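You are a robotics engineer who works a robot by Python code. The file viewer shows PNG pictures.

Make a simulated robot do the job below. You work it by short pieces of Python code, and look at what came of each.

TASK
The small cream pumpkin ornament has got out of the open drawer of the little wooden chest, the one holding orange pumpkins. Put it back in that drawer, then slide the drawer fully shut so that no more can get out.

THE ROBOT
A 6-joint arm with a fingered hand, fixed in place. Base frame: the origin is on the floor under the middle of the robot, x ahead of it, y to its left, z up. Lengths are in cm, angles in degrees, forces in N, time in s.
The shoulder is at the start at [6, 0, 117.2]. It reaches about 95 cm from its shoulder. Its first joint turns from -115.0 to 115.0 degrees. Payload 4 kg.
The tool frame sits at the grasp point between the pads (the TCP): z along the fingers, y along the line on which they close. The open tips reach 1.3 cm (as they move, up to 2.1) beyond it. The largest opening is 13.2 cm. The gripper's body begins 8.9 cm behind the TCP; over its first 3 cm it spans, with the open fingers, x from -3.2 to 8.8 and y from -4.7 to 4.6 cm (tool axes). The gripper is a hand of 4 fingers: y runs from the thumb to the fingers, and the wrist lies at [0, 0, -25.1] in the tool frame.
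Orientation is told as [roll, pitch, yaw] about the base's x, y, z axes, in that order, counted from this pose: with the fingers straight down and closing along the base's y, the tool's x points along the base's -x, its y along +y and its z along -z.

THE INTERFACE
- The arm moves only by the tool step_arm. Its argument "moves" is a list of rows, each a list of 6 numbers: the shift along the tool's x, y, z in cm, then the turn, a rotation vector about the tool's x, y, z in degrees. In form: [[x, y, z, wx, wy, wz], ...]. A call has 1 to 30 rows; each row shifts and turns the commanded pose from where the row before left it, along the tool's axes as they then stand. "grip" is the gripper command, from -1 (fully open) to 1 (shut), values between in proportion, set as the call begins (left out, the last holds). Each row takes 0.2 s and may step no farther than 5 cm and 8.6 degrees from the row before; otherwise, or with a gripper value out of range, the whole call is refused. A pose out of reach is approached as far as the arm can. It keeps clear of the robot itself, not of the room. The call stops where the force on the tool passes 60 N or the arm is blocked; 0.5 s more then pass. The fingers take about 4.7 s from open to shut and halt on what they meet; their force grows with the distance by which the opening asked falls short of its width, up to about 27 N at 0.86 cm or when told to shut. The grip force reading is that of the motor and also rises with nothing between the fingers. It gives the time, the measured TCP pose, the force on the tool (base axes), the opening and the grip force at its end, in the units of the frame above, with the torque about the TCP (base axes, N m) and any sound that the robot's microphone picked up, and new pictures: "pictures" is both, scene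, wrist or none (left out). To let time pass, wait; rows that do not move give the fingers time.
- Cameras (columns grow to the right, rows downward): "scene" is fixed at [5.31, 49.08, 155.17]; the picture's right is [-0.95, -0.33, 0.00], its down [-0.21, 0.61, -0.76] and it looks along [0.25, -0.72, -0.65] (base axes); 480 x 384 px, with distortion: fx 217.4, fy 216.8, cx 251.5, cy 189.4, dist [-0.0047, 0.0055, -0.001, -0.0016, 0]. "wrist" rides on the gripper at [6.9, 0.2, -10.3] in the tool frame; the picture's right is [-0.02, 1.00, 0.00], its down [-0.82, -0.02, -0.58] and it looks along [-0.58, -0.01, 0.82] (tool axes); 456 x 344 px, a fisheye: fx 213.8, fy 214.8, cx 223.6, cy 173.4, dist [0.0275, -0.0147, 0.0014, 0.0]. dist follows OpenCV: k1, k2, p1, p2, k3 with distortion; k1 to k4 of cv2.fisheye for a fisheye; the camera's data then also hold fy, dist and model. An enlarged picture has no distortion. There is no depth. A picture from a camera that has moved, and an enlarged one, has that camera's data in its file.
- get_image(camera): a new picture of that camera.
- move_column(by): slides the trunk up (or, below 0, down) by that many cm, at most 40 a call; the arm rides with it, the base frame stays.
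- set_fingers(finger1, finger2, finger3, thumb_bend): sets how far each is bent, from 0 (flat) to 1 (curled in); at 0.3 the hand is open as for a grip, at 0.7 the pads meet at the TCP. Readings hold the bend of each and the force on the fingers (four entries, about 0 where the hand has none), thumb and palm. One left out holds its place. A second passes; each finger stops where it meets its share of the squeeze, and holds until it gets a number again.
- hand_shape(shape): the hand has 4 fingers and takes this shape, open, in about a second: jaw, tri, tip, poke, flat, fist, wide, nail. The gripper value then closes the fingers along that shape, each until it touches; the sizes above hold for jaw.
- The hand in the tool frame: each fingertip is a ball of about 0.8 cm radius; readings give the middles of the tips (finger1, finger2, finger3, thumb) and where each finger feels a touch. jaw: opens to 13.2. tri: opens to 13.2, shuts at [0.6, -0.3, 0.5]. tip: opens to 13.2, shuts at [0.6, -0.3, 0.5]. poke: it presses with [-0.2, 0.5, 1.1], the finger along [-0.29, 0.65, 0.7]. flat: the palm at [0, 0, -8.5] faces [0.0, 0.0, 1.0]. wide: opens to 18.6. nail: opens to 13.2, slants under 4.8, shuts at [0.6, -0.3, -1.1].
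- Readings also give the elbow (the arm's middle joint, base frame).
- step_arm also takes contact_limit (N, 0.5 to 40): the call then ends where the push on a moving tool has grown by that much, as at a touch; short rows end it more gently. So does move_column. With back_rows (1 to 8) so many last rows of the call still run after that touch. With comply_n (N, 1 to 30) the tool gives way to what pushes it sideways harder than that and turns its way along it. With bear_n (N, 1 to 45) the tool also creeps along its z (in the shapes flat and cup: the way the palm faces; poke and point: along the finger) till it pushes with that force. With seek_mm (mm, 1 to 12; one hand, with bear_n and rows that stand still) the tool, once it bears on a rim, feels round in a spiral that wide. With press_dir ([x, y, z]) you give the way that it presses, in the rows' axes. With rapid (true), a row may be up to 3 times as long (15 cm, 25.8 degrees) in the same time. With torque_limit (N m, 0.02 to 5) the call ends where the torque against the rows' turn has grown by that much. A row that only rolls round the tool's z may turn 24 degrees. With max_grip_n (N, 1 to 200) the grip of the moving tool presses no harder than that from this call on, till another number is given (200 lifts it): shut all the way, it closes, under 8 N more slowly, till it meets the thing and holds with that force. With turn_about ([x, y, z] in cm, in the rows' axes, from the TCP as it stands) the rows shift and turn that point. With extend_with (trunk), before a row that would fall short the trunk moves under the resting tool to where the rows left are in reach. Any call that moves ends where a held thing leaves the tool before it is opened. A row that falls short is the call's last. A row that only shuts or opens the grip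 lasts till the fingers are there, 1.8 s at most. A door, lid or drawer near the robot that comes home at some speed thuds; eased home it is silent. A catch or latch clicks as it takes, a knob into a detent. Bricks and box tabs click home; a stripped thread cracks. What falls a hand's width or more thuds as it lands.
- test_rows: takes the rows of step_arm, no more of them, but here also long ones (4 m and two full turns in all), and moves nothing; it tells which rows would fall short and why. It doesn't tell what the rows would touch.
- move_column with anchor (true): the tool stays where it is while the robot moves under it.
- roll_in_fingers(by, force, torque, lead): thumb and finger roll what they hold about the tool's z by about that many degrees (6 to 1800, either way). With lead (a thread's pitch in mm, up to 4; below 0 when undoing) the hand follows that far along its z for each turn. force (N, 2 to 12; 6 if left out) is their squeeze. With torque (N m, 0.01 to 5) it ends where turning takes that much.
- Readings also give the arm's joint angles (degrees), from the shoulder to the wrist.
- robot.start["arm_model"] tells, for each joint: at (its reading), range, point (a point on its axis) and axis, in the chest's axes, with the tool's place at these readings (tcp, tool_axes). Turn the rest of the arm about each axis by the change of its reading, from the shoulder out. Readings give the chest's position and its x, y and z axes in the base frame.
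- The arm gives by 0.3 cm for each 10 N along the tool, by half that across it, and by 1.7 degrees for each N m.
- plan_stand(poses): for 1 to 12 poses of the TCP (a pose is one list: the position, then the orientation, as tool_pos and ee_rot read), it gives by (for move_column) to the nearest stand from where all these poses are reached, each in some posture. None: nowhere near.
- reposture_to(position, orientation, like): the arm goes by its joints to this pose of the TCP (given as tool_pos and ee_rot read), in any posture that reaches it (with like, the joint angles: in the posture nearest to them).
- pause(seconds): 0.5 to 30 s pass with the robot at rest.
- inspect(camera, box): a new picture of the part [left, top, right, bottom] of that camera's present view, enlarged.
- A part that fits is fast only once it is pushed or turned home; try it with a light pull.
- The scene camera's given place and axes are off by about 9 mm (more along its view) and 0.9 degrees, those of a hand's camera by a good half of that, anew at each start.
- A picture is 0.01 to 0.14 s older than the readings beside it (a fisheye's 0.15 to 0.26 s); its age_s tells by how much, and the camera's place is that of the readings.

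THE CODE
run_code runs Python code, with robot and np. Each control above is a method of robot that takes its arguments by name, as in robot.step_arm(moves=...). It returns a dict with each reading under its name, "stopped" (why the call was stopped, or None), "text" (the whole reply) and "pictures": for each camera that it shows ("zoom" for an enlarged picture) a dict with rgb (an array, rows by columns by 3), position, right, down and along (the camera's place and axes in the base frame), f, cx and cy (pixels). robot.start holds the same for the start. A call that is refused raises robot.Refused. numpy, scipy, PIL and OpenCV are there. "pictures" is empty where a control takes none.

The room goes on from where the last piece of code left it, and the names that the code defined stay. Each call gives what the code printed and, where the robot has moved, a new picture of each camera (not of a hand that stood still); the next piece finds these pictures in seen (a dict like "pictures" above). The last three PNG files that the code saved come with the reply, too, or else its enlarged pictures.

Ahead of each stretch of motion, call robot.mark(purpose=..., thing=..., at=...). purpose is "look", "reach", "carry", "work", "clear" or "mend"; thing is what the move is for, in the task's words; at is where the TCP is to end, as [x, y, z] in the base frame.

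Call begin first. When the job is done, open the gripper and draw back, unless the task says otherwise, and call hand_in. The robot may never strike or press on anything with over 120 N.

Request:
begin()

```text
The code runs in /workdir/runs/start0.
t: 0.0
tool_pos: [47.22, 3.19, 116.04]
ee_rot: [0.0, 0.0, 0.0]
contact_force: [0.2, 0.1, -0.5]
ft_torque: [0.02, -0.02, 0.0]
gripper_width: 13.19
grip_force: 0.0
shape: jaw
bend: [0.3, 0.3, 0.3, 0.3]
finger forces: [0.1, 0.0, 0.1, 0.0, 0.1, 0.0]
fingertips: [[1.74, 7.44, 0.49], [-1.78, 7.39, 0.53], [-1.72, -7.44, 0.53], [1.79, -7.35, 0.56]]
joint angles: [-4.4, 15.2, 0.0, 106.6, 0.0, 58.2, -85.6]
elbow: [19.91, 1.03, 153.69]
trunk travel left (down, up): [-87.9, 11.1]
chest position: [-0.01, 0.05, 117.29]
chest axes: [[1.0, 0.0004, 0.0], [-0.0004, 1.0, 0.0], [0.0, 0.0, 1.0]]
at 0 s; pictures: scene, wrist
```

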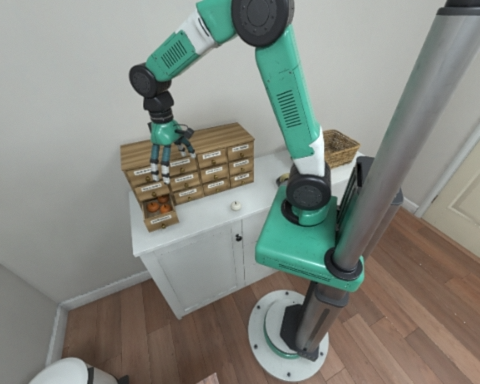

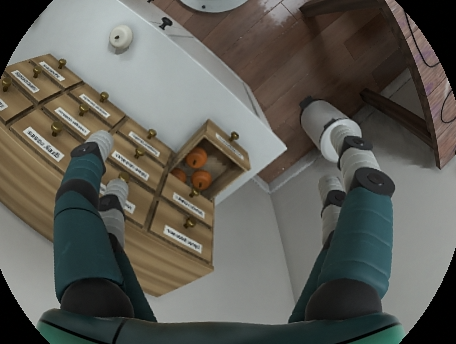

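```python
import json
from PIL import Image
s=robot.start
for k,v in s.items():
    if k!='pictures': print(k, v)
for c,p in s['pictures'].items():
    print(c,{k:v for k,v in p.items() if k!='rgb'})
z1=robot.inspect(camera='scene',box=[110,110,270,238])
z2=robot.inspect(camera='wrist',box=[140,100,280,240])
z3=robot.inspect(camera='wrist',box=[70,0,180,90])
for n,z in (('z1',z1),('z2',z2),('z3',z3)):
    p=z['pictures']['zoom']; print({k:v for k,v in p.items() if k!='rgb'},p['rgb'].shape)
    Image.fromarray(p['rgb']).save(n+'.png')
```

```text
stopped None
text t: 0.0
tool_pos: [47.22, 3.19, 116.04]
ee_rot: [0.0, 0.0, 0.0]
contact_force: [0.2, 0.1, -0.5]
ft_torque: [0.02, -0.02, 0.0]
gripper_width: 13.19
grip_force: 0.0
shape: jaw
bend: [0.3, 0.3, 0.3, 0.3]
finger forces: [0.1, 0.0, 0.1, 0.0, 0.1, 0.0]
fingertips: [[1.74, 7.44, 0.49], [-1.78, 7.39, 0.53], [-1.72, -7.44, 0.53], [1.79, -7.35, 0.56]]
joint angles: [-4.4, 15.2, 0.0, 106.6, 0.0, 58.2, -85.6]
elbow: [19.91, 1.03, 153.69]
trunk travel left (down, up): [-87.9, 11.1]
chest position: [-0.01, 0.05, 117.29]
chest axes: [[1.0, 0.0004, 0.0], [-0.0004, 1.0, 0.0], [0.0, 0.0, 1.0]]
t 0.0
tool_pos [47.22, 3.19, 116.04]
ee_rot [0.0, 0.0, 0.0]
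contact_force [0.2, 0.1, -0.5]
ft_torque [0.02, -0.02, 0.0]
gripper_width 13.19
grip_force 0.0
shape jaw
bend [0.3, 0.3, 0.3, 0.3]
finger forces [0.1, 0.0, 0.1, 0.0, 0.1, 0.0]
fingertips [[1.74, 7.44, 0.49], [-1.78, 7.39, 0.53], [-1.72, -7.44, 0.53], [1.79, -7.35, 0.56]]
joint angles [-4.4, 15.2, 0.0, 106.6, 0.0, 58.2, -85.6]
elbow [19.91, 1.03, 153.69]
trunk travel left (down, up) [-87.9, 11.1]
chest position [-0.01, 0.05, 117.29]
chest axes [[1.0, 0.0004, 0.0], [-0.0004, 1.0, 0.0], [0.0, 0.0, 1.0]]
arm_model {'at': [-4.43, 15.22, 0.0, 106.57, 0.0, 58.21, -85.59], 'range': [[-112.0, 112.0], [-18.0, 155.0], [0.0, 0.0], [2.0, 147.0], [-164.0, 164.0], [-115.0, 115.0], [-172.0, 172.0]], 'point': [[6.0, 0.0, -10.0], [6.0, 0.0, 0.0], [9.06, 0.24, 11.28], [19.79, 1.07, 36.64], [29.89, 1.85, 34.75], [47.18, 3.19, 23.99], [47.18, 3.19, 16.99]], 'axis': [[0.0, 0.0, -1.0], [-0.0773, 0.997, 0.0], [0.0, 0.0, 0.0], [-0.0773, 0.997, 0.0], [0.8474, 0.0657, -0.5268], [-0.0773, 0.997, 0.0], [0.0, 0.0, -1.0]], 'slides': [False, False, False, False, False, False, False], 'tcp': [47.18, 3.19, -1.14], 'tool_axes': [[-1.0, -0.0005, 0.0], [-0.0005, 1.0, 0.0], [0.0, 0.0, -1.0]]}
scene {'position': array([  5.31,  49.08, 155.17]), 'right': array([-0.9452, -0.3264,  0.    ]), 'down': array([-0.2119,  0.6138, -0.7605]), 'along': array([ 0.2482, -0.7189, -0.6493]), 'f': 217.4, 'cx': 251.5, 'cy': 189.4, 'fy': 216.8, 'dist': array([-0.0047,  0.0055, -0.001 , -0.0016,  0.    ]), 'model': 'radial', 'age_s': 0.04}
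wrist {'position': array([ 40.3 ,   3.31, 126.37]), 'right': array([ 2.270e-02,  9.997e-01, -2.000e-04]), 'down': array([ 0.8165, -0.0185,  0.5771]), 'along': array([ 0.5769, -0.0133, -0.8167]), 'f': 213.8, 'cx': 223.6, 'cy': 173.4, 'fy': 214.8, 'dist': array([ 0.0275, -0.0147,  0.0014,  0.    ]), 'model': 'fisheye', 'age_s': 0.242}
{'position': array([  5.31,  49.08, 155.17]), 'right': array([-0.9452, -0.3264,  0.    ]), 'down': array([-0.2119,  0.6138, -0.7605]), 'along': array([ 0.2482, -0.7189, -0.6493]), 'f': 650.2, 'cx': 423.3, 'cy': 238.1, 'age_s': 0.04} (384, 480, 3)
{'position': array([ 40.3 ,   3.31, 126.37]), 'right': array([ 2.270e-02,  9.997e-01, -2.000e-04]), 'down': array([ 0.8165, -0.0185,  0.5771]), 'along': array([ 0.5769, -0.0133, -0.8167]), 'f': 642.6, 'cx': 275.0, 'cy': 239.8, 'age_s': 0.242} (456, 456, 3)
{'position': array([ 40.3 ,   3.31, 126.37]), 'right': array([ 2.270e-02,  9.997e-01, -2.000e-04]), 'down': array([ 0.8165, -0.0185,  0.5771]), 'along': array([ 0.5769, -0.0133, -0.8167]), 'f': 463.3, 'cx': 556.3, 'cy': 636.2, 'age_s': 0.242} (456, 456, 3)
at 0 s; pictures: z1.png, z2.png, z3.png
```

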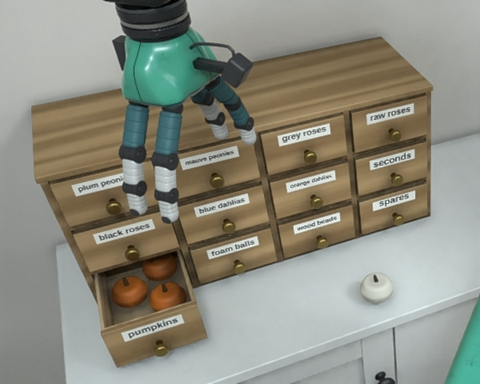

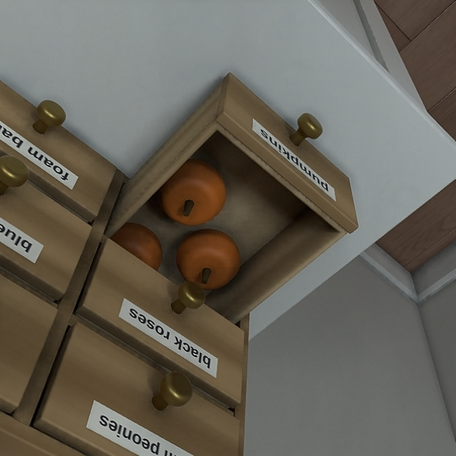

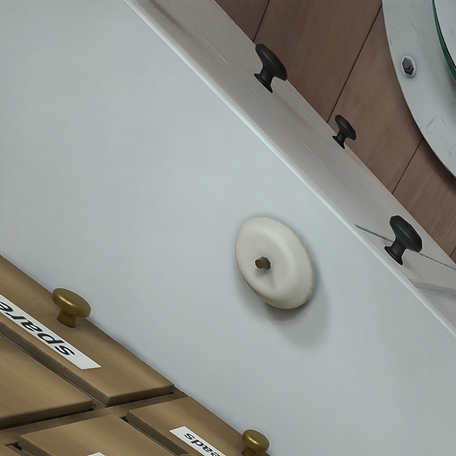

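```python
import cv2
def zoom(cam,box,name,sc=2):
    z=robot.inspect(camera=cam,box=box)['pictures']['zoom']
    im=Image.fromarray(z['rgb']); im=im.resize((im.width*sc,im.height*sc),Image.LANCZOS); im.save(name+'.png')
    z=dict(z); z['sc']=sc
    return z
def ray(p,u,v):
    sc=p.get('sc',1)
    u=(u+0.5)/sc-0.5; v=(v+0.5)/sc-0.5
    if 'dist' in p:
        K=np.array([[p['f'],0,p['cx']],[0,p['fy'],p['cy']],[0,0,1.]])
        pt=np.array([[[u,v]]],float)
        if p['model']=='fisheye': x,y=cv2.fisheye.undistortPoints(pt,K,np.array(p['dist']))[0,0]
        else: x,y=cv2.undistortPoints(pt,K,np.array(p['dist']))[0,0]
    else:
        x=(u-p['cx'])/p['f']; y=(v-p['cy'])/p['f']
    d=x*np.array(p['right'])+y*np.array(p['down'])+np.array(p['along'])
    return np.array(p['position'],float),d/np.linalg.norm(d)
def tri(*rs):
    A=np.zeros((3,3));b=np.zeros(3)
    for o,d in rs:
        M=np.eye(3)-np.outer(d,d);A+=M;b+=M@o
    X=np.linalg.solve(A,b)
    return X,[round(float(np.linalg.norm(np.cross(X-o,d))),2) for o,d in rs]
def onz(r,z):
    o,d=r; return o+d*(z-o[2])/d[2]
sA=zoom('scene',[135,185,190,235],'sA')
sB=zoom('scene',[205,170,265,218],'sB')
wA=zoom('wrist',[160,110,260,210],'wA')
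```

```text
at 0 s; pictures: sA.png, sB.png, wA.png
```

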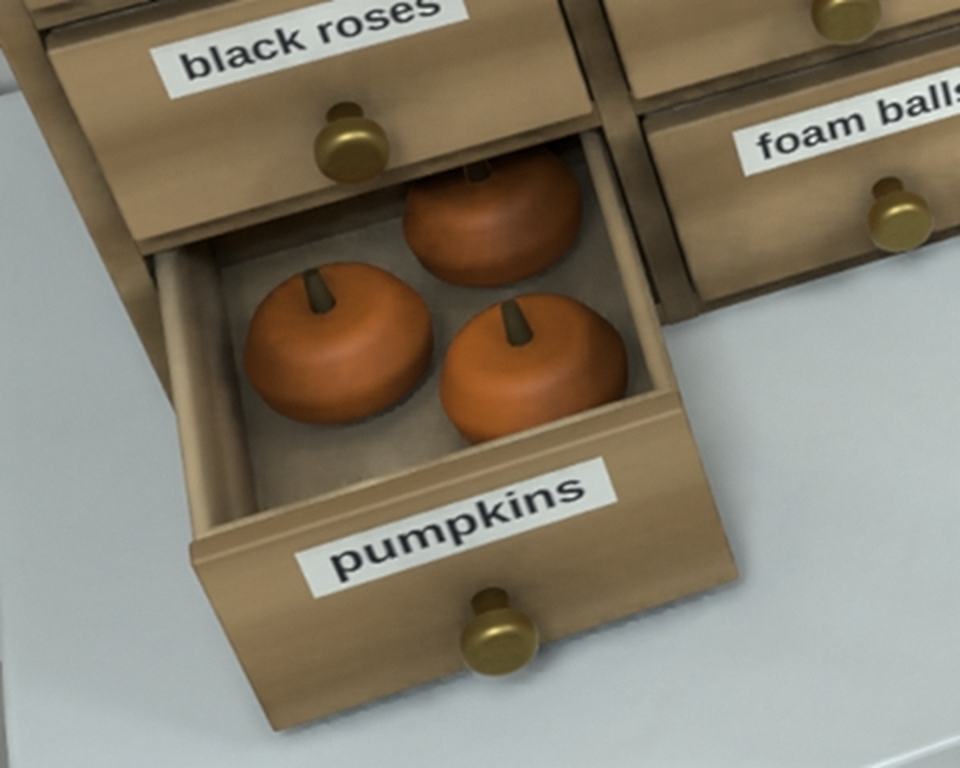

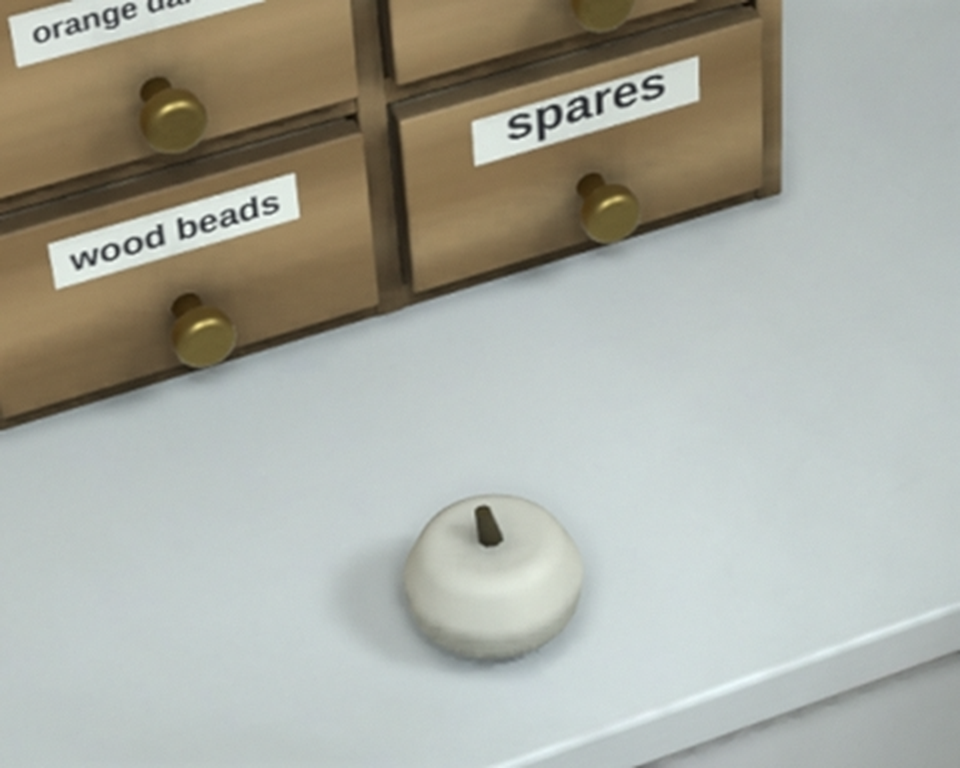

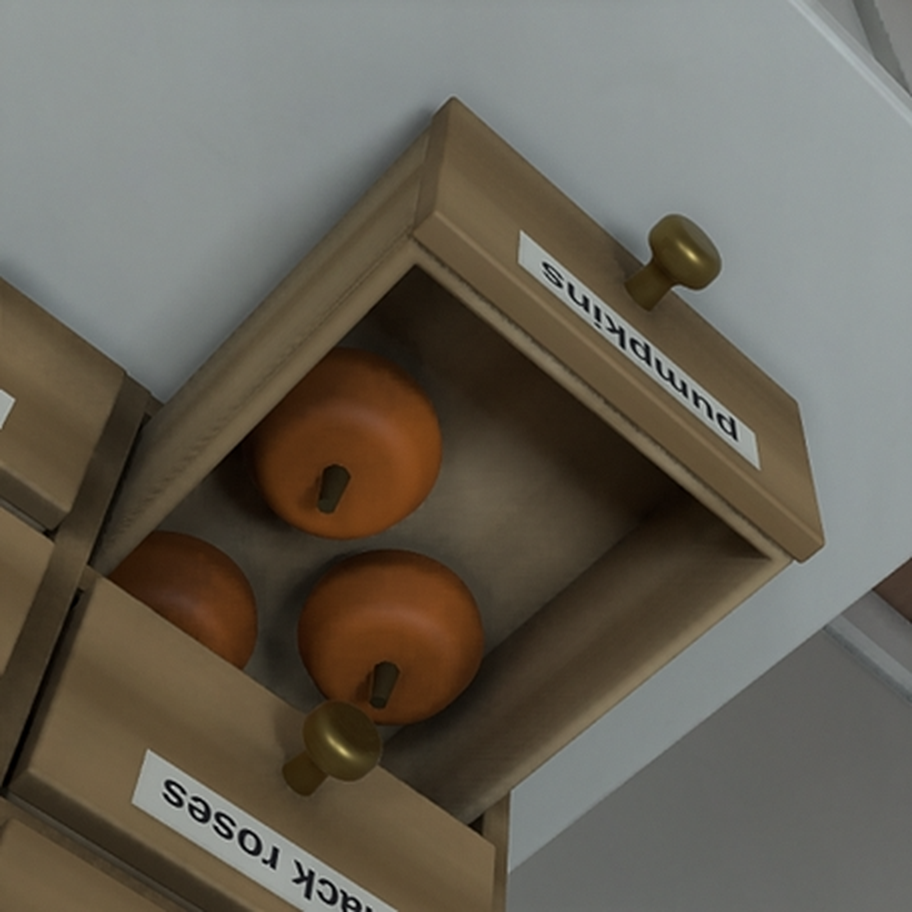

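```python
wB=zoom('wrist',[50,10,150,110],'wB')
wC=zoom('wrist',[130,190,240,300],'wC')
sC=zoom('scene',[115,135,195,199],'sC')
```

```text
at 0 s; pictures: wB.png, wC.png, sC.png
```

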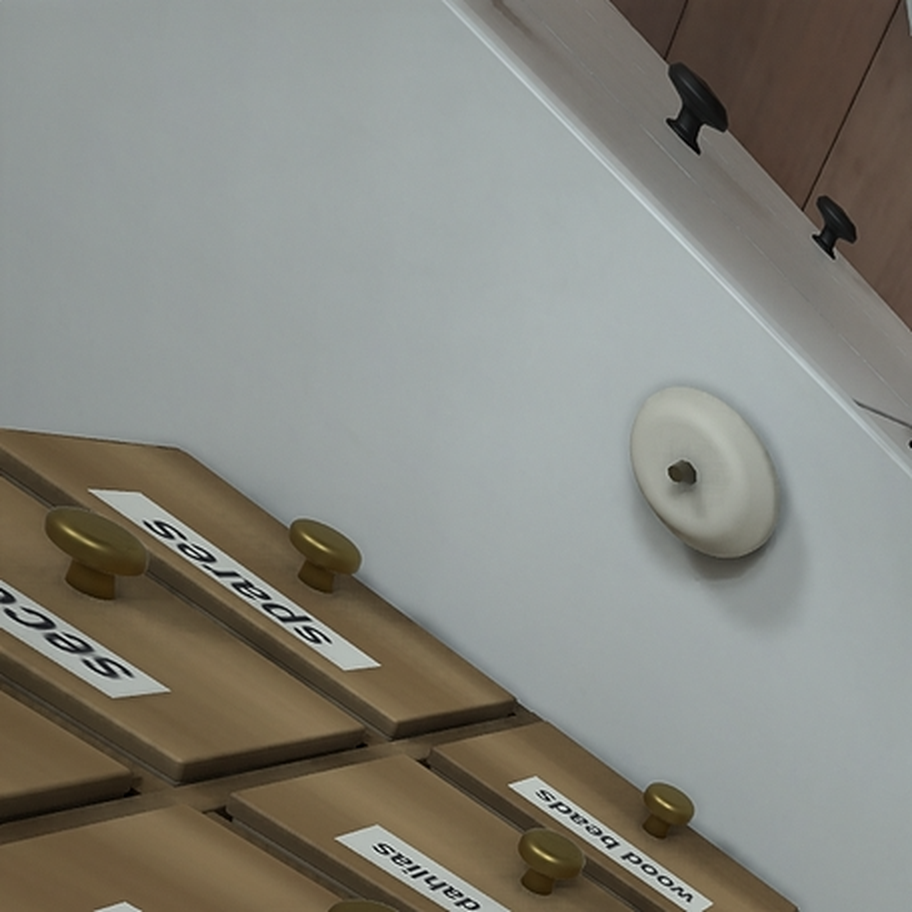

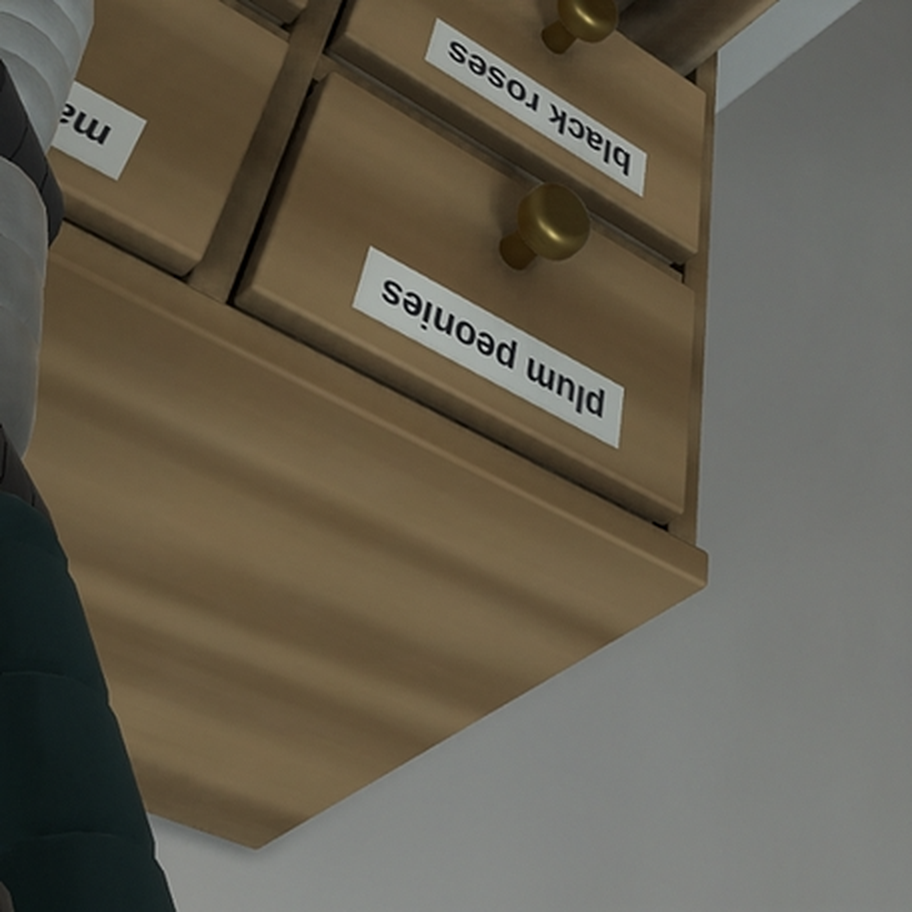

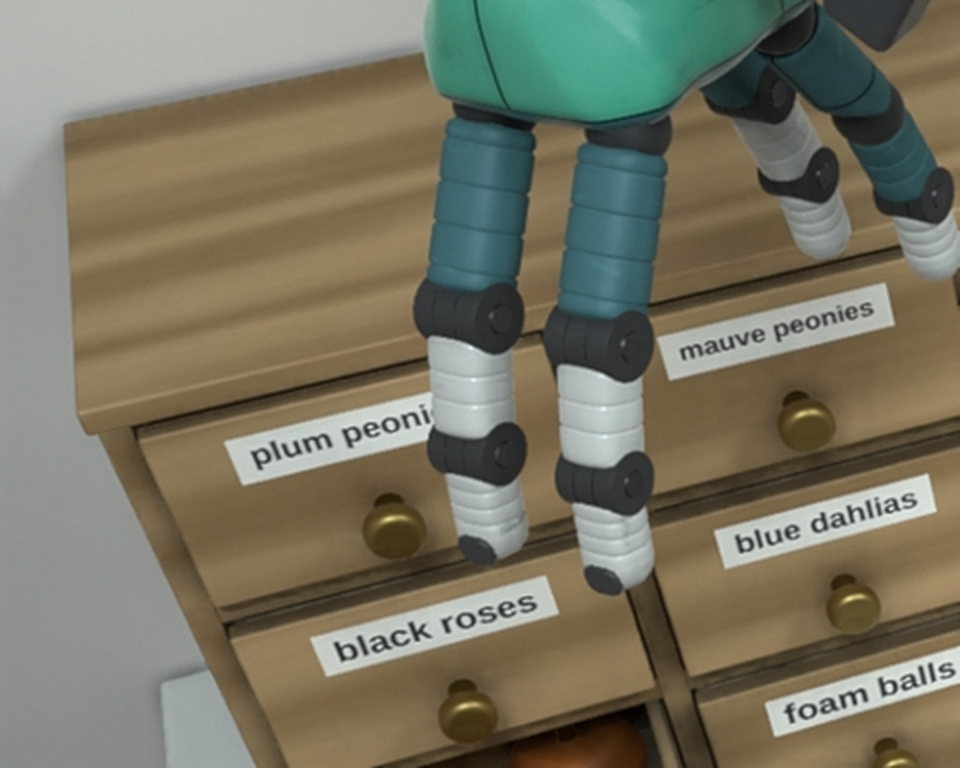

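```python
np.set_printoptions(precision=2,suppress=True)
M={
'stem_top':[(sB,483,510),(wB,679,470)],
'pump_c':[(sB,493,577),(wB,705,472)],
'dr_TL':[(sA,192,550),(wA,822,546)],
'dr_TR':[(sA,680,400),(wA,434,212)],
'dr_BL':[(sA,276,731),(wA,797,402)],
'dr_BR':[(sA,738,577),(wA,455,97)],
'dr_inL':[(sA,212,527),(wA,772,559)],
'dr_inR':[(sA,655,391),(wA,417,263)],
'lab_TL':[(sA,295,553),(wA,760,470)],
'lab_TR':[(sA,602,458),(wA,518,263)],
'lab_BL':[(sA,315,598),(wA,755,430)],
'lab_BR':[(sA,617,501),(wA,521,229)],
'knob':[(sA,499,640),(wA,685,252)],
'o1stem':[(sA,510,303),(wA,328,507)],
'o2stem':[(sA,311,272),(wA,378,702)],
'br_knob':[(sA,351,148),(wA,341,741)],
'br_lab_BL':[(sA,171,99),(wC,646,154)],
'br_lab_TL':[(sA,150,49),(wC,643,197)],
'br_lab_BR':[(sA,468,18),(wC,437,18)],
'pl_lab_TL':[(sC,224,441),(wC,619,448)],
'pl_lab_BL':[(sC,243,485),(wC,624,388)],
'pl_knob':[(sC,394,530),(wC,553,221)],
'top_FL':[(sC,78,414),(wC,707,586)],
'top_BL':[(sC,64,125),(wC,257,849)],
'sp_TL':[(sB,472,121),(wB,343,670)],
'sp_BL':[(sB,476,166),(wB,381,665)],
'sp_TR':[(sB,698,57),(wB,88,490)],
'sp_BR':[(sB,699,100),(wB,139,492)],
'sp_knob':[(sB,610,212),(wB,325,546)],
'wb_knob':[(sB,204,337),(wB,668,803)],
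'wb_TR':[(sB,296,173),(wB,509,786)],
'wb_BR':[(sB,300,218),(wB,534,777)],
'chest_BR':[(sB,781,193),(wB,178,448)],
}
P={}
for k,v in M.items():
    X,e=tri(*[ray(*a) for a in v]);P[k]=X;print(k,X,e)
```

```text
stem_top [ 36.84 -17.86  84.34] [0.39, 0.39]
pump_c [ 36.75 -18.24  81.33] [0.3, 0.3]
dr_TL [65.28  8.38 89.2 ] [0.3, 0.3]
dr_TR [56.5  -0.46 89.02] [0.35, 0.35]
dr_BL [65.49  8.44 81.7 ] [0.4, 0.4]
dr_BR [56.67 -0.5  81.53] [0.45, 0.45]
dr_inL [65.89  7.22 88.7 ] [0.38, 0.38]
dr_inR [57.91 -1.   88.4 ] [0.42, 0.42]
lab_TL [63.72  6.9  88.08] [0.37, 0.37]
lab_TR [58.23  1.23 87.85] [0.41, 0.41]
lab_BL [63.7   6.91 86.26] [0.35, 0.35]
lab_BR [58.2   1.25 86.12] [0.4, 0.4]
knob [59.85  5.19 84.03] [0.4, 0.4]
o1stem [65.23 -3.86 86.9 ] [0.44, 0.44]
o2stem [71.52 -3.08 86.95] [0.41, 0.41]
br_knob [67.96 -3.08 92.89] [0.35, 0.35]
br_lab_BL [71.77 -1.36 95.11] [0.35, 0.35]
br_lab_TL [71.61 -1.29 97.02] [0.33, 0.33]
br_lab_BR [66.23 -6.93 95.09] [0.37, 0.37]
pl_lab_TL [ 71.36  -1.17 105.53] [0.22, 0.22]
pl_lab_BL [ 71.46  -1.21 103.71] [0.26, 0.26]
pl_knob [ 67.66  -2.91 101.52] [0.26, 0.26]
top_FL [ 74.48   0.91 107.28] [0.22, 0.22]
top_BL [ 88.24 -13.23 107.69] [0.19, 0.19]
sp_TL [ 43.05 -32.73  86.46] [0.26, 0.26]
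sp_BL [ 43.02 -32.69  84.62] [0.29, 0.29]
sp_TR [ 37.25 -38.51  86.42] [0.21, 0.21]
sp_BR [ 37.21 -38.43  84.7 ] [0.23, 0.23]
sp_knob [ 38.92 -34.19  82.62] [0.28, 0.28]
wb_knob [ 48.99 -23.97  82.71] [0.34, 0.34]
wb_TR [ 47.43 -28.35  86.4 ] [0.36, 0.36]
wb_BR [ 47.45 -28.42  84.56] [0.3, 0.3]
chest_BR [ 35.35 -41.59  78.77] [0.26, 0.26]
at 0 s; pictures: none, as the robot has not moved
```

```python
from scipy.optimize import least_squares
from scipy.spatial.transform import Rotation as Rot
R0=np.diag([-1.,1,-1])
def Rof(rpy): return Rot.from_euler('xyz',rpy,degrees=True).as_matrix()@R0
def rpyof(R): return Rot.from_matrix(R@R0.T).as_euler('xyz',degrees=True)
def proj(p,X):
    d=np.array(X)-np.array(p['position']); c=np.array([d@p['right'],d@p['down'],d@p['along']])
    sc=p.get('sc',1)
    if 'dist' in p:
        K=np.array([[p['f'],0,p['cx']],[0,p['fy'],p['cy']],[0,0,1.]])
        if p['model']=='fisheye': uv=cv2.fisheye.projectPoints(c.reshape(1,1,3),np.zeros(3),np.zeros(3),K,np.array(p['dist']))[0].ravel()
        else: uv=cv2.projectPoints(c.reshape(1,1,3),np.zeros(3),np.zeros(3),K,np.array(p['dist']))[0].ravel()
    else: uv=np.array([p['f']*c[0]/c[2]+p['cx'],p['f']*c[1]/c[2]+p['cy']])
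    return (uv+0.5)*sc-0.5
tips=[np.array(s['tool_pos'])+Rof(s['ee_rot'])@np.array(t) for t in s['fingertips']]
sD=zoom('scene',[135,130,210,190],'sD')
wD=zoom('wrist',[70,110,160,220],'wD')
wE=zoom('wrist',[300,110,390,220],'wE')
for nm,z in (('sD',sD),('wD',wD),('wE',wE)):
    im=cv2.imread(nm+'.png')
    for t in tips:
        uv=proj(z,t); r=0.8*z['f']*2/((t-z['position'])@z['along']); print(nm,uv,r)
        cv2.circle(im,(int(uv[0]),int(uv[1])),int(r),(0,0,255),1)
    cv2.imwrite(nm+'.png',im)
```

```text
sD [373.23 673.11] 35.037880208247415
sD [246.54 642.17] 34.52785415454321
sD [604.08 322.33] 29.621268615453037
sD [716.41 347.72] 29.988080035472212
wD [2236.96  265.1 ] 98.44743376354067
wD [2103.12  603.13] 83.71411184160678
wD [560.56 625.59] 82.7384998745192
wD [434.35 293.31] 96.59398608399384
wE [379.54 275.52] 94.57283964091795
wE [250.96 600.24] 80.41937684118876
wE [-1230.88   621.81] 79.48216201914734
wE [-1352.13   302.62] 92.79233807292756
at 0 s; pictures: sD.png, wD.png, wE.png
```

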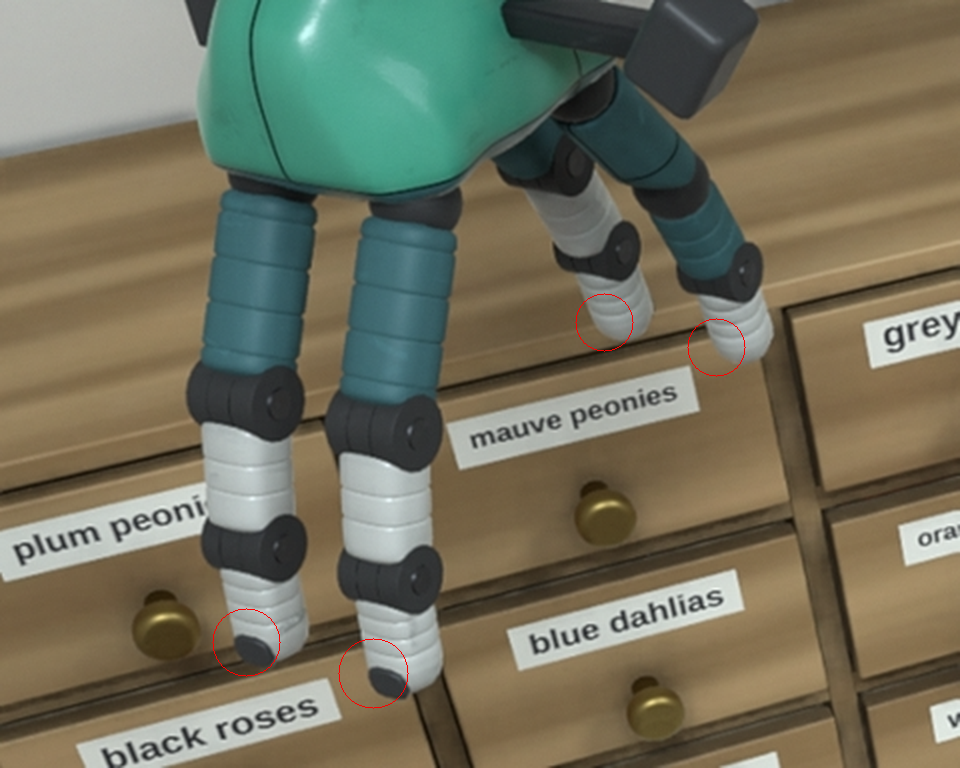

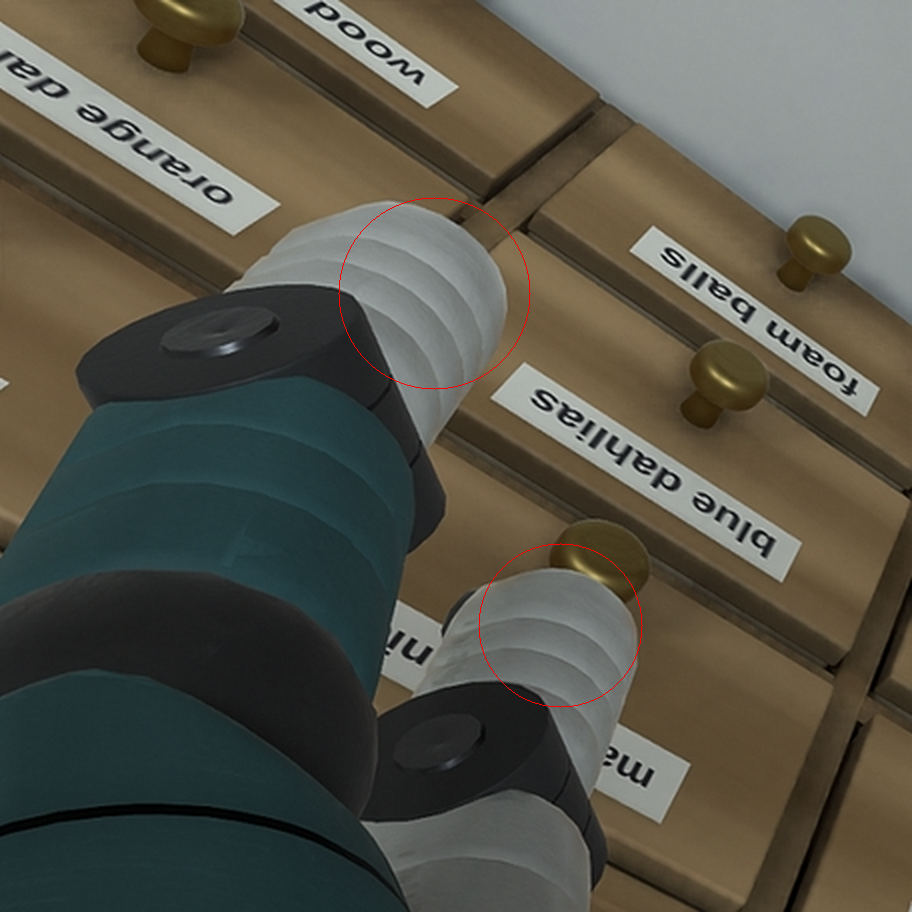

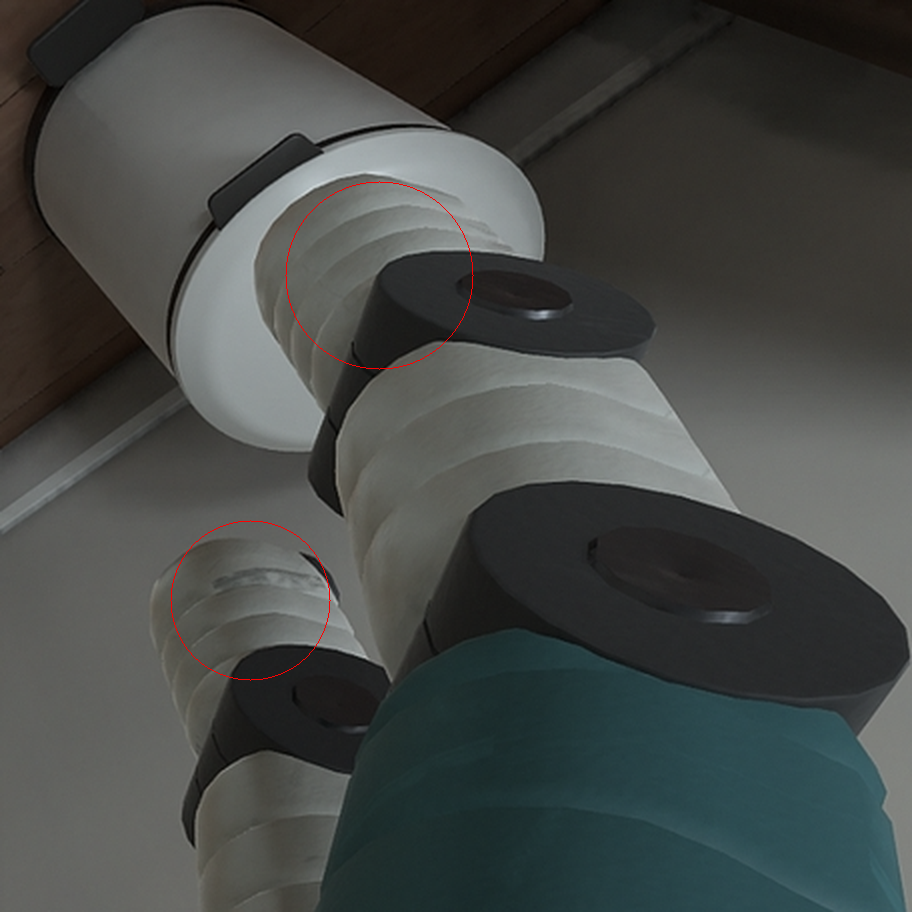

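```python
for z in (sA,sB,sC,sD): z['cam']='s'
for z in (wA,wB,wC,wD,wE): z['cam']='w'
M['fb_TL']=[(sA,733,133),(wD,865,416)]
M['fb_BL']=[(sA,745,176),(wD,880,386)]
M['bd_TL']=[(sD,507,629),(wD,782,581)]
M['bd_BL']=[(sD,519,670),(wD,801,542)]
M['bd_TR']=[(sD,736,569),(wD,491,399)]
M['bd_BR']=[(sD,744,609),(wD,525,362)]
M['mp_TL']=[(sD,447,424),(wD,662,822)]
M['mp_BL']=[(sD,461,469),(wD,690,765)]
M['wb_TL']=[(sB,48,244),(wD,427,108)]
M['wb_BL']=[(sB,56,290),(wD,458,87)]
FIX=[(sD,403,657,tips[0],5),(sD,271,628,tips[1],5),(sD,622,310,tips[2],5),(sD,741,332,tips[3],5),
     (wD,410,300,tips[3],14),(wD,553,648,tips[2],14),(wE,357,275,tips[0],14),(wE,235,620,tips[1],14)]
def corr(p,c):
    if p['cam']=='s': c=c[:6]
    else: c=c[6:12]
    A=np.array([p['right'],p['down'],p['along']]).T
    A2=A@Rot.from_rotvec(np.radians(c[3:])).as_matrix()
    q=dict(p); q['position']=np.array(p['position'])+A@c[:3]; q['right'],q['down'],q['along']=A2.T
    return q
soft={'pump_c':6,'knob':4,'br_knob':4,'pl_knob':4,'sp_knob':4,'wb_knob':4,'dr_TL':5,'dr_TR':5,'dr_BL':4,'dr_BR':4,'stem_top':3,'o1stem':3,'o2stem':3,'top_FL':3,'chest_BR':3,'dr_inL':3,'dr_inR':3}
EQ={2:[['lab_TL','lab_TR','sp_TL','sp_TR','wb_TR','wb_TL','fb_TL'],['lab_BL','lab_BR','sp_BL','sp_BR','wb_BR','wb_BL','fb_BL'],['br_lab_BL','br_lab_BR','bd_BL','bd_BR'],['br_lab_TL','bd_TL','bd_TR'],['pl_lab_TL','mp_TL'],['pl_lab_BL','mp_BL'],['top_FL','top_BL'],['dr_inL','dr_inR']],
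    1:[['sp_TL','sp_TR','wb_TR','wb_TL','fb_TL','sp_BL','sp_BR','wb_BR','wb_BL','fb_BL','br_lab_BL','br_lab_BR','bd_BL','bd_BR','br_lab_TL','bd_TL','bd_TR','pl_lab_TL','mp_TL','pl_lab_BL','mp_BL'],['lab_TL','lab_TR','lab_BL','lab_BR']],
    0:[['lab_TL','lab_BL','br_lab_BL','br_lab_TL','pl_lab_TL','pl_lab_BL'],['lab_TR','lab_BR','br_lab_BR'],['fb_TL','fb_BL','bd_TL','bd_BL','mp_TL','mp_BL'],['top_FL','top_BL']]}
def axes(yaw):
    a=np.radians(yaw); return np.array([[np.cos(a),np.sin(a),0],[-np.sin(a),np.cos(a),0],[0,0,1]])
def BA():
    keys=list(M)
    x0=np.concatenate([np.zeros(12),[45.]]+[tri(*[ray(*a) for a in M[k]])[0] for k in keys])
    def res(x):
        c=x[:12];A=axes(x[12]);X=dict(zip(keys,x[13:].reshape(-1,3)))
        r=list(c/np.array([.55,.55,.9,.55,.55,.55,.3,.3,.5,.3,.3,.3]))
        cache={}
        def cc(p):
            if id(p) not in cache: cache[id(p)]=corr(p,c)
            return cache[id(p)]
        for k in keys:
            for p,u,v in M[k]: r+=list((proj(cc(p),X[k])-[u,v])/soft.get(k,1.5)/p.get('sg',1))
        for p,u,v,T,sg in FIX: r+=list((proj(cc(p),T)-[u,v])/sg)
        for ax,gs in EQ.items():
            for g in gs:
                vals=np.array([A[ax]@X[k] for k in g]); r+=list((vals-vals.mean())/0.04)
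        return np.array(r)
    so=least_squares(res,x0,loss='soft_l1',f_scale=2)
    cov=np.linalg.inv(so.jac.T@so.jac);sd=np.sqrt(np.diag(cov))
    return so.x[:12],so.x[12],dict(zip(keys,so.x[13:].reshape(-1,3))),dict(zip(keys,sd[13:].reshape(-1,3))),so
C,yaw,P,SD,so=BA()
print(C,yaw,so.cost,len(so.fun)-len(so.x))
A=axes(yaw)
for k in P: print(k,P[k],A@P[k],SD[k])
```

```text
[-0.25  0.56 -0.04  0.1  -0.27  0.19  0.1  -0.06  0.03  0.28  0.18  0.16] 44.92728966985902 11.805694262463907 129
stem_top [ 36.9  -16.89  85.  ] [ 14.2  -38.02  85.  ] [0.14 0.27 0.38]
pump_c [ 36.79 -17.19  82.09] [ 13.91 -38.16  82.09] [0.2  0.43 0.59]
dr_TL [65.66  8.78 88.81] [ 52.69 -40.16  88.81] [0.29 0.14 0.38]
dr_TR [56.7  -0.06 88.81] [ 40.1  -40.08  88.81] [0.23 0.15 0.41]
dr_BL [65.76  8.88 81.44] [ 52.82 -40.15  81.44] [0.28 0.14 0.43]
dr_BR [56.8  -0.03 81.49] [ 40.19 -40.13  81.49] [0.21 0.15 0.44]
dr_inL [66.31  7.6  88.25] [ 52.32 -41.45  88.25] [0.24 0.12 0.31]
dr_inR [58.1  -0.58 88.24] [ 40.73 -41.44  88.24] [0.18 0.12 0.31]
lab_TL [64.06  7.29 87.71] [ 50.51 -40.08  87.71] [0.2 0.1 0.3]
lab_TR [58.42  1.66 87.69] [ 42.53 -40.08  87.69] [0.16 0.09 0.3 ]
lab_BL [64.04  7.31 85.91] [ 50.5  -40.06  85.91] [0.2  0.1  0.31]
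lab_BR [58.41  1.67 85.91] [ 42.53 -40.07  85.91] [0.16 0.09 0.31]
knob [60.07  5.62 83.82] [ 46.5  -38.44  83.82] [0.23 0.13 0.4 ]
o1stem [65.59 -3.54 86.52] [ 43.94 -48.83  86.52] [0.27 0.16 0.39]
o2stem [72.08 -2.83 86.39] [ 49.03 -52.91  86.39] [0.33 0.17 0.4 ]
br_knob [68.58 -2.89 92.26] [ 46.51 -50.48  92.26] [0.33 0.18 0.38]
br_lab_BL [72.53 -1.19 94.43] [ 50.51 -52.07  94.43] [0.26 0.13 0.25]
br_lab_TL [72.52 -1.19 96.23] [ 50.5  -52.06  96.23] [0.26 0.12 0.24]
br_lab_BR [66.88 -6.83 94.43] [ 42.53 -52.06  94.43] [0.22 0.14 0.25]
pl_lab_TL [ 72.52  -1.19 104.7 ] [ 50.51 -52.06 104.7 ] [0.26 0.12 0.17]
pl_lab_BL [ 72.52  -1.19 102.93] [ 50.5  -52.06 102.93] [0.26 0.12 0.19]
pl_knob [ 68.61  -2.9  100.7 ] [ 46.52 -50.51 100.7 ] [0.37 0.19 0.34]
top_FL [ 75.67   0.95 106.55] [ 54.24 -52.76 106.55] [0.33 0.14 0.21]
top_BL [ 90.55 -13.97 106.55] [ 54.24 -73.84 106.55] [0.44 0.25 0.21]
sp_TL [ 42.82 -30.83  87.71] [  8.55 -52.07  87.71] [0.16 0.3  0.3 ]
sp_BL [ 42.81 -30.82  85.91] [  8.54 -52.05  85.91] [0.16 0.3  0.31]
sp_TR [ 37.2  -36.42  87.7 ] [  0.62 -52.05  87.7 ] [0.18 0.35 0.3 ]
sp_BR [ 37.17 -36.45  85.91] [  0.58 -52.06  85.91] [0.18 0.35 0.31]
sp_knob [ 38.83 -32.34  83.88] [  4.65 -50.32  83.88] [0.2  0.51 0.5 ]
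wb_knob [ 48.74 -22.62  83.71] [ 18.53 -50.44  83.71] [0.28 0.49 0.6 ]
wb_TR [ 47.08 -26.57  87.7 ] [ 14.57 -52.06  87.7 ] [0.15 0.27 0.3 ]
wb_BR [ 47.07 -26.6   85.91] [ 14.54 -52.07  85.91] [0.15 0.27 0.32]
chest_BR [ 35.36 -39.46  80.18] [ -2.83 -52.91  80.18] [0.21 0.5  0.46]
fb_TL [ 62.62 -11.07  87.7 ] [ 36.52 -52.06  87.7 ] [0.2  0.16 0.3 ]
fb_BL [ 62.61 -11.06  85.91] [ 36.52 -52.05  85.91] [0.2  0.16 0.32]
bd_TL [ 62.62 -11.06  96.22] [ 36.52 -52.05  96.22] [0.19 0.16 0.24]
bd_BL [ 62.62 -11.07  94.43] [ 36.52 -52.06  94.43] [0.19 0.16 0.25]
bd_TR [ 56.98 -16.69  96.22] [ 28.56 -52.06  96.22] [0.17 0.19 0.24]
bd_BR [ 56.98 -16.68  94.43] [ 28.56 -52.05  94.43] [0.17 0.19 0.25]
mp_TL [ 62.62 -11.06 104.69] [ 36.53 -52.05 104.69] [0.19 0.15 0.17]
mp_BL [ 62.62 -11.07 102.94] [ 36.52 -52.06 102.94] [0.19 0.15 0.19]
wb_TL [ 52.74 -20.93  87.71] [ 22.56 -52.06  87.71] [0.16 0.22 0.3 ]
wb_BL [ 52.73 -20.94  85.91] [ 22.55 -52.06  85.91] [0.16 0.22 0.32]
at 0 s; pictures: none, as the robot has not moved
```

```python
def cr(p,u,v): return ray(corr(p,C),u,v)
def W(u,n,z): return A.T@np.array([u,n,z])
def diam(p,a,b,X):
    o,d1=cr(p,*a);_,d2=cr(p,*b); return 2*np.linalg.norm(X-o)*np.sin(np.arccos(d1@d2)/2)
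print('cream d',diam(sB,(404,580),(583,577),P['pump_c']))
print('o1',diam(sA,(441,385),(628,362),P['o1stem']-[0,0,3]),'o2',diam(sA,(246,355),(433,332),P['o2stem']-[0,0,3]))
print('o1 c',A@onz(cr(wA,347,443),83.6),'o2 c',A@onz(cr(wA,391,636),83.6),'o3',A@onz(cr(sA,492,210),83.6))
print('knob d',diam(sA,(460,640),(538,637),P['knob']))
def onplane(r,nrm,c):
    o,d=r; return o+d*(c-o@nrm)/(d@nrm)
print('floor', A@onplane(cr(wA,560,595),A[0],52.32), A@onplane(cr(sA,250,460),A[0],52.32))
print('stem base',A@onplane(cr(sB,490,542),A[1],-38.05))
T0=np.array(s['tool_pos'])
for nm,uv,x in (('pip',(421,431),44.3),('dip',(421,578),44.45),('mcp',(415,205),45.42)):
    print(nm,R0.T@(onplane(cr(sD,*uv),np.array([1.,0,0]),x)-T0))
print('edge',A@onz(cr(sB,700,695),80.2),A@onz(cr(wB,680,250),80.2))
from scipy.spatial.transform import Slerp
from scipy.interpolate import PchipInterpolator
def rows_from(p0,Ra,poses):
    rows=[];p=np.array(p0,float);R=Ra
    for q,Q in poses:
        rows.append([float(x) for x in np.r_[R.T@(q-p),np.degrees(Rot.from_matrix(R.T@Q).as_rotvec())]]);p=q;R=Q
    return rows
def bez(cs,t):
    cs=[np.array(c,float) for c in cs]
    while len(cs)>1: cs=[(1-t)*a+t*b for a,b in zip(cs[:-1],cs[1:])]
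    return cs[0]
def path(r,ctrl,Rb,n,rot=(0,1)):
    p0=np.array(r['tool_pos']);Ra=Rof(r['ee_rot'])
    sl=Slerp([0,1],Rot.from_matrix([Ra,Rb]))
    tt=np.linspace(0,1,400);pp=np.array([bez([p0]+list(ctrl),t) for t in tt])
    L=np.r_[0,np.cumsum(np.linalg.norm(np.diff(pp,axis=0),axis=1))];L/=L[-1]
    poses=[]
    for i in range(1,n+1):
        e=0.5-0.5*np.cos(np.pi*i/n)
        q=np.array([np.interp(e,L,pp[:,k]) for k in range(3)])
        f=np.clip((e-rot[0])/(rot[1]-rot[0]),0,1)
        poses.append((q,sl(f).as_matrix()))
    return rows_from(p0,Ra,poses),poses
Rg=Rof([0,0,yaw-90])
pre=W(14.15,-38.05,90)
rows,poses=path(s,[W(14.15,-38.05,104),pre],Rg,14)
print(np.array(rows))
print(robot.test_rows(moves=rows+[[0,0,8,0,0,0]])['text'])
Rp=Rg@Rot.from_rotvec([0,-np.radians(35),0]).as_matrix(); print(A@Rp, rpyof(Rp))
print(robot.plan_stand(poses=[list(W(14.15,-38.05,82))+list(rpyof(Rg)),list(W(47,-44.4,84))+list(rpyof(Rg)),list(W(46.5,-34,85))+list(rpyof(Rp)),list(W(46.5,-50,85))+list(rpyof(Rp))])['text'])
```

```text
cream d 5.294424104731488
o1 5.231040677488057 o2 5.185844735055709
o1 c [ 44.  -48.6  83.6] o2 c [ 49.01 -52.68  83.6 ] o3 [ 43.96 -56.79  83.6 ]
knob d 1.986767006518488
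floor [ 52.32 -49.16  81.95] [ 52.32 -50.87  81.77]
stem base [ 14.01 -38.05  83.63]
pip [ 2.92  5.96 -5.01]
dip [ 2.77  7.11 -1.79]
mcp [ 1.8   3.   -8.81]
edge [  9.75 -32.74  80.2 ] [  9.59 -33.13  80.2 ]
[[ 0.18 -0.36  0.21  0.    0.    0.57]
 [ 0.53 -1.05  0.64  0.    0.    1.67]
 [ 0.79 -1.7   1.07  0.    0.    2.68]
 [ 0.93 -2.27  1.49  0.    0.    3.57]
 [ 0.91 -2.7   1.9   0.    0.    4.27]
 [ 0.76 -2.96  2.3   0.    0.    4.76]
 [ 0.51 -2.98  2.66  0.    0.    5.01]
 [ 0.22 -2.73  2.95  0.    0.    5.01]
 [-0.02 -2.21  3.11  0.    0.    4.76]
 [-0.14 -1.53  3.06  0.    0.    4.27]
 [-0.14 -0.85  2.73  0.    0.    3.57]
 [-0.08 -0.35  2.12  0.    0.    2.68]
 [-0.02 -0.08  1.33  0.    0.    1.67]
 [-0.   -0.01  0.45  0.    0.    0.57]]
every row is in reach
fingertips at the last pose, as now bent (base frame): [[40.8, -10.4, 81.5], [43.4, -13.0, 81.5], [32.9, -23.5, 81.5], [30.4, -20.9, 81.5]]
[[-0.    1.    0.  ]
 [ 0.82 -0.   -0.57]
 [-0.57  0.   -0.82]] [  0.   -35.   -45.07]
by: 0.0
at 0 s; pictures: scene, wrist
```

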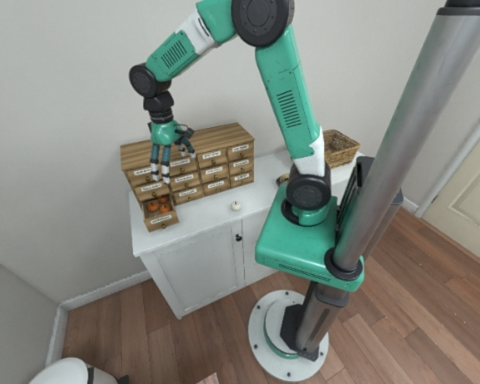

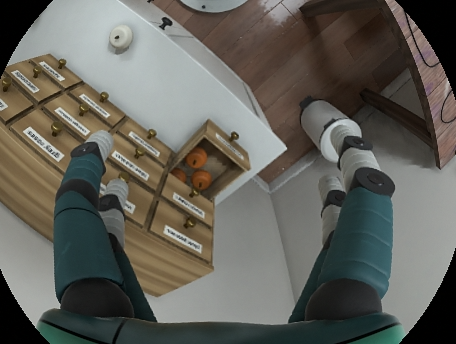

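```python
def g(w): return 1-2*w/13.2
robot.mark(purpose='reach',thing='small cream pumpkin ornament',at=[float(x) for x in pre])
r=robot.step_arm(moves=rows,grip=g(8.0),pictures='both')
print(r['text']); r1=r
w2A=zoom('wrist',[170,70,280,180],'w2A')
w2B=zoom('wrist',[150,170,300,320],'w2B')
s2=zoom('scene',[190,150,270,220],'s2')
```

```text
t: 3.3
tool_pos: [36.86, -17.06, 90.02]
ee_rot: [0.0, 0.1, -45.2]
contact_force: [0.1, 0.9, 0.2]
ft_torque: [-0.01, -0.01, 0.03]
gripper_width: 7.89
grip_force: 0.1
shape: jaw
bend: [0.46, 0.46, 0.46, 0.46]
finger forces: [0.1, 0.1, 0.1, 0.0, 0.1, 0.0]
fingertips: [[1.84, 4.8, 0.53], [-1.83, 4.78, 0.57], [-1.77, -4.79, 0.46], [1.71, -4.93, 0.58]]
joint angles: [28.9, 40.3, 0.0, 133.0, 0.4, 6.8, -74.2]
elbow: [30.52, -13.62, 144.62]
joints allow a turn about the tool's z of: [250.0, -100.0]
trunk travel left (down, up): [-87.9, 11.1]
chest position: [-0.02, 0.04, 117.29]
chest axes: [[1.0, 0.0, 0.0001], [0.0, 1.0, 0.0001], [-0.0001, -0.0001, 1.0]]
at 3 s; pictures: scene, wrist, w2A.png, w2B.png, s2.png
```

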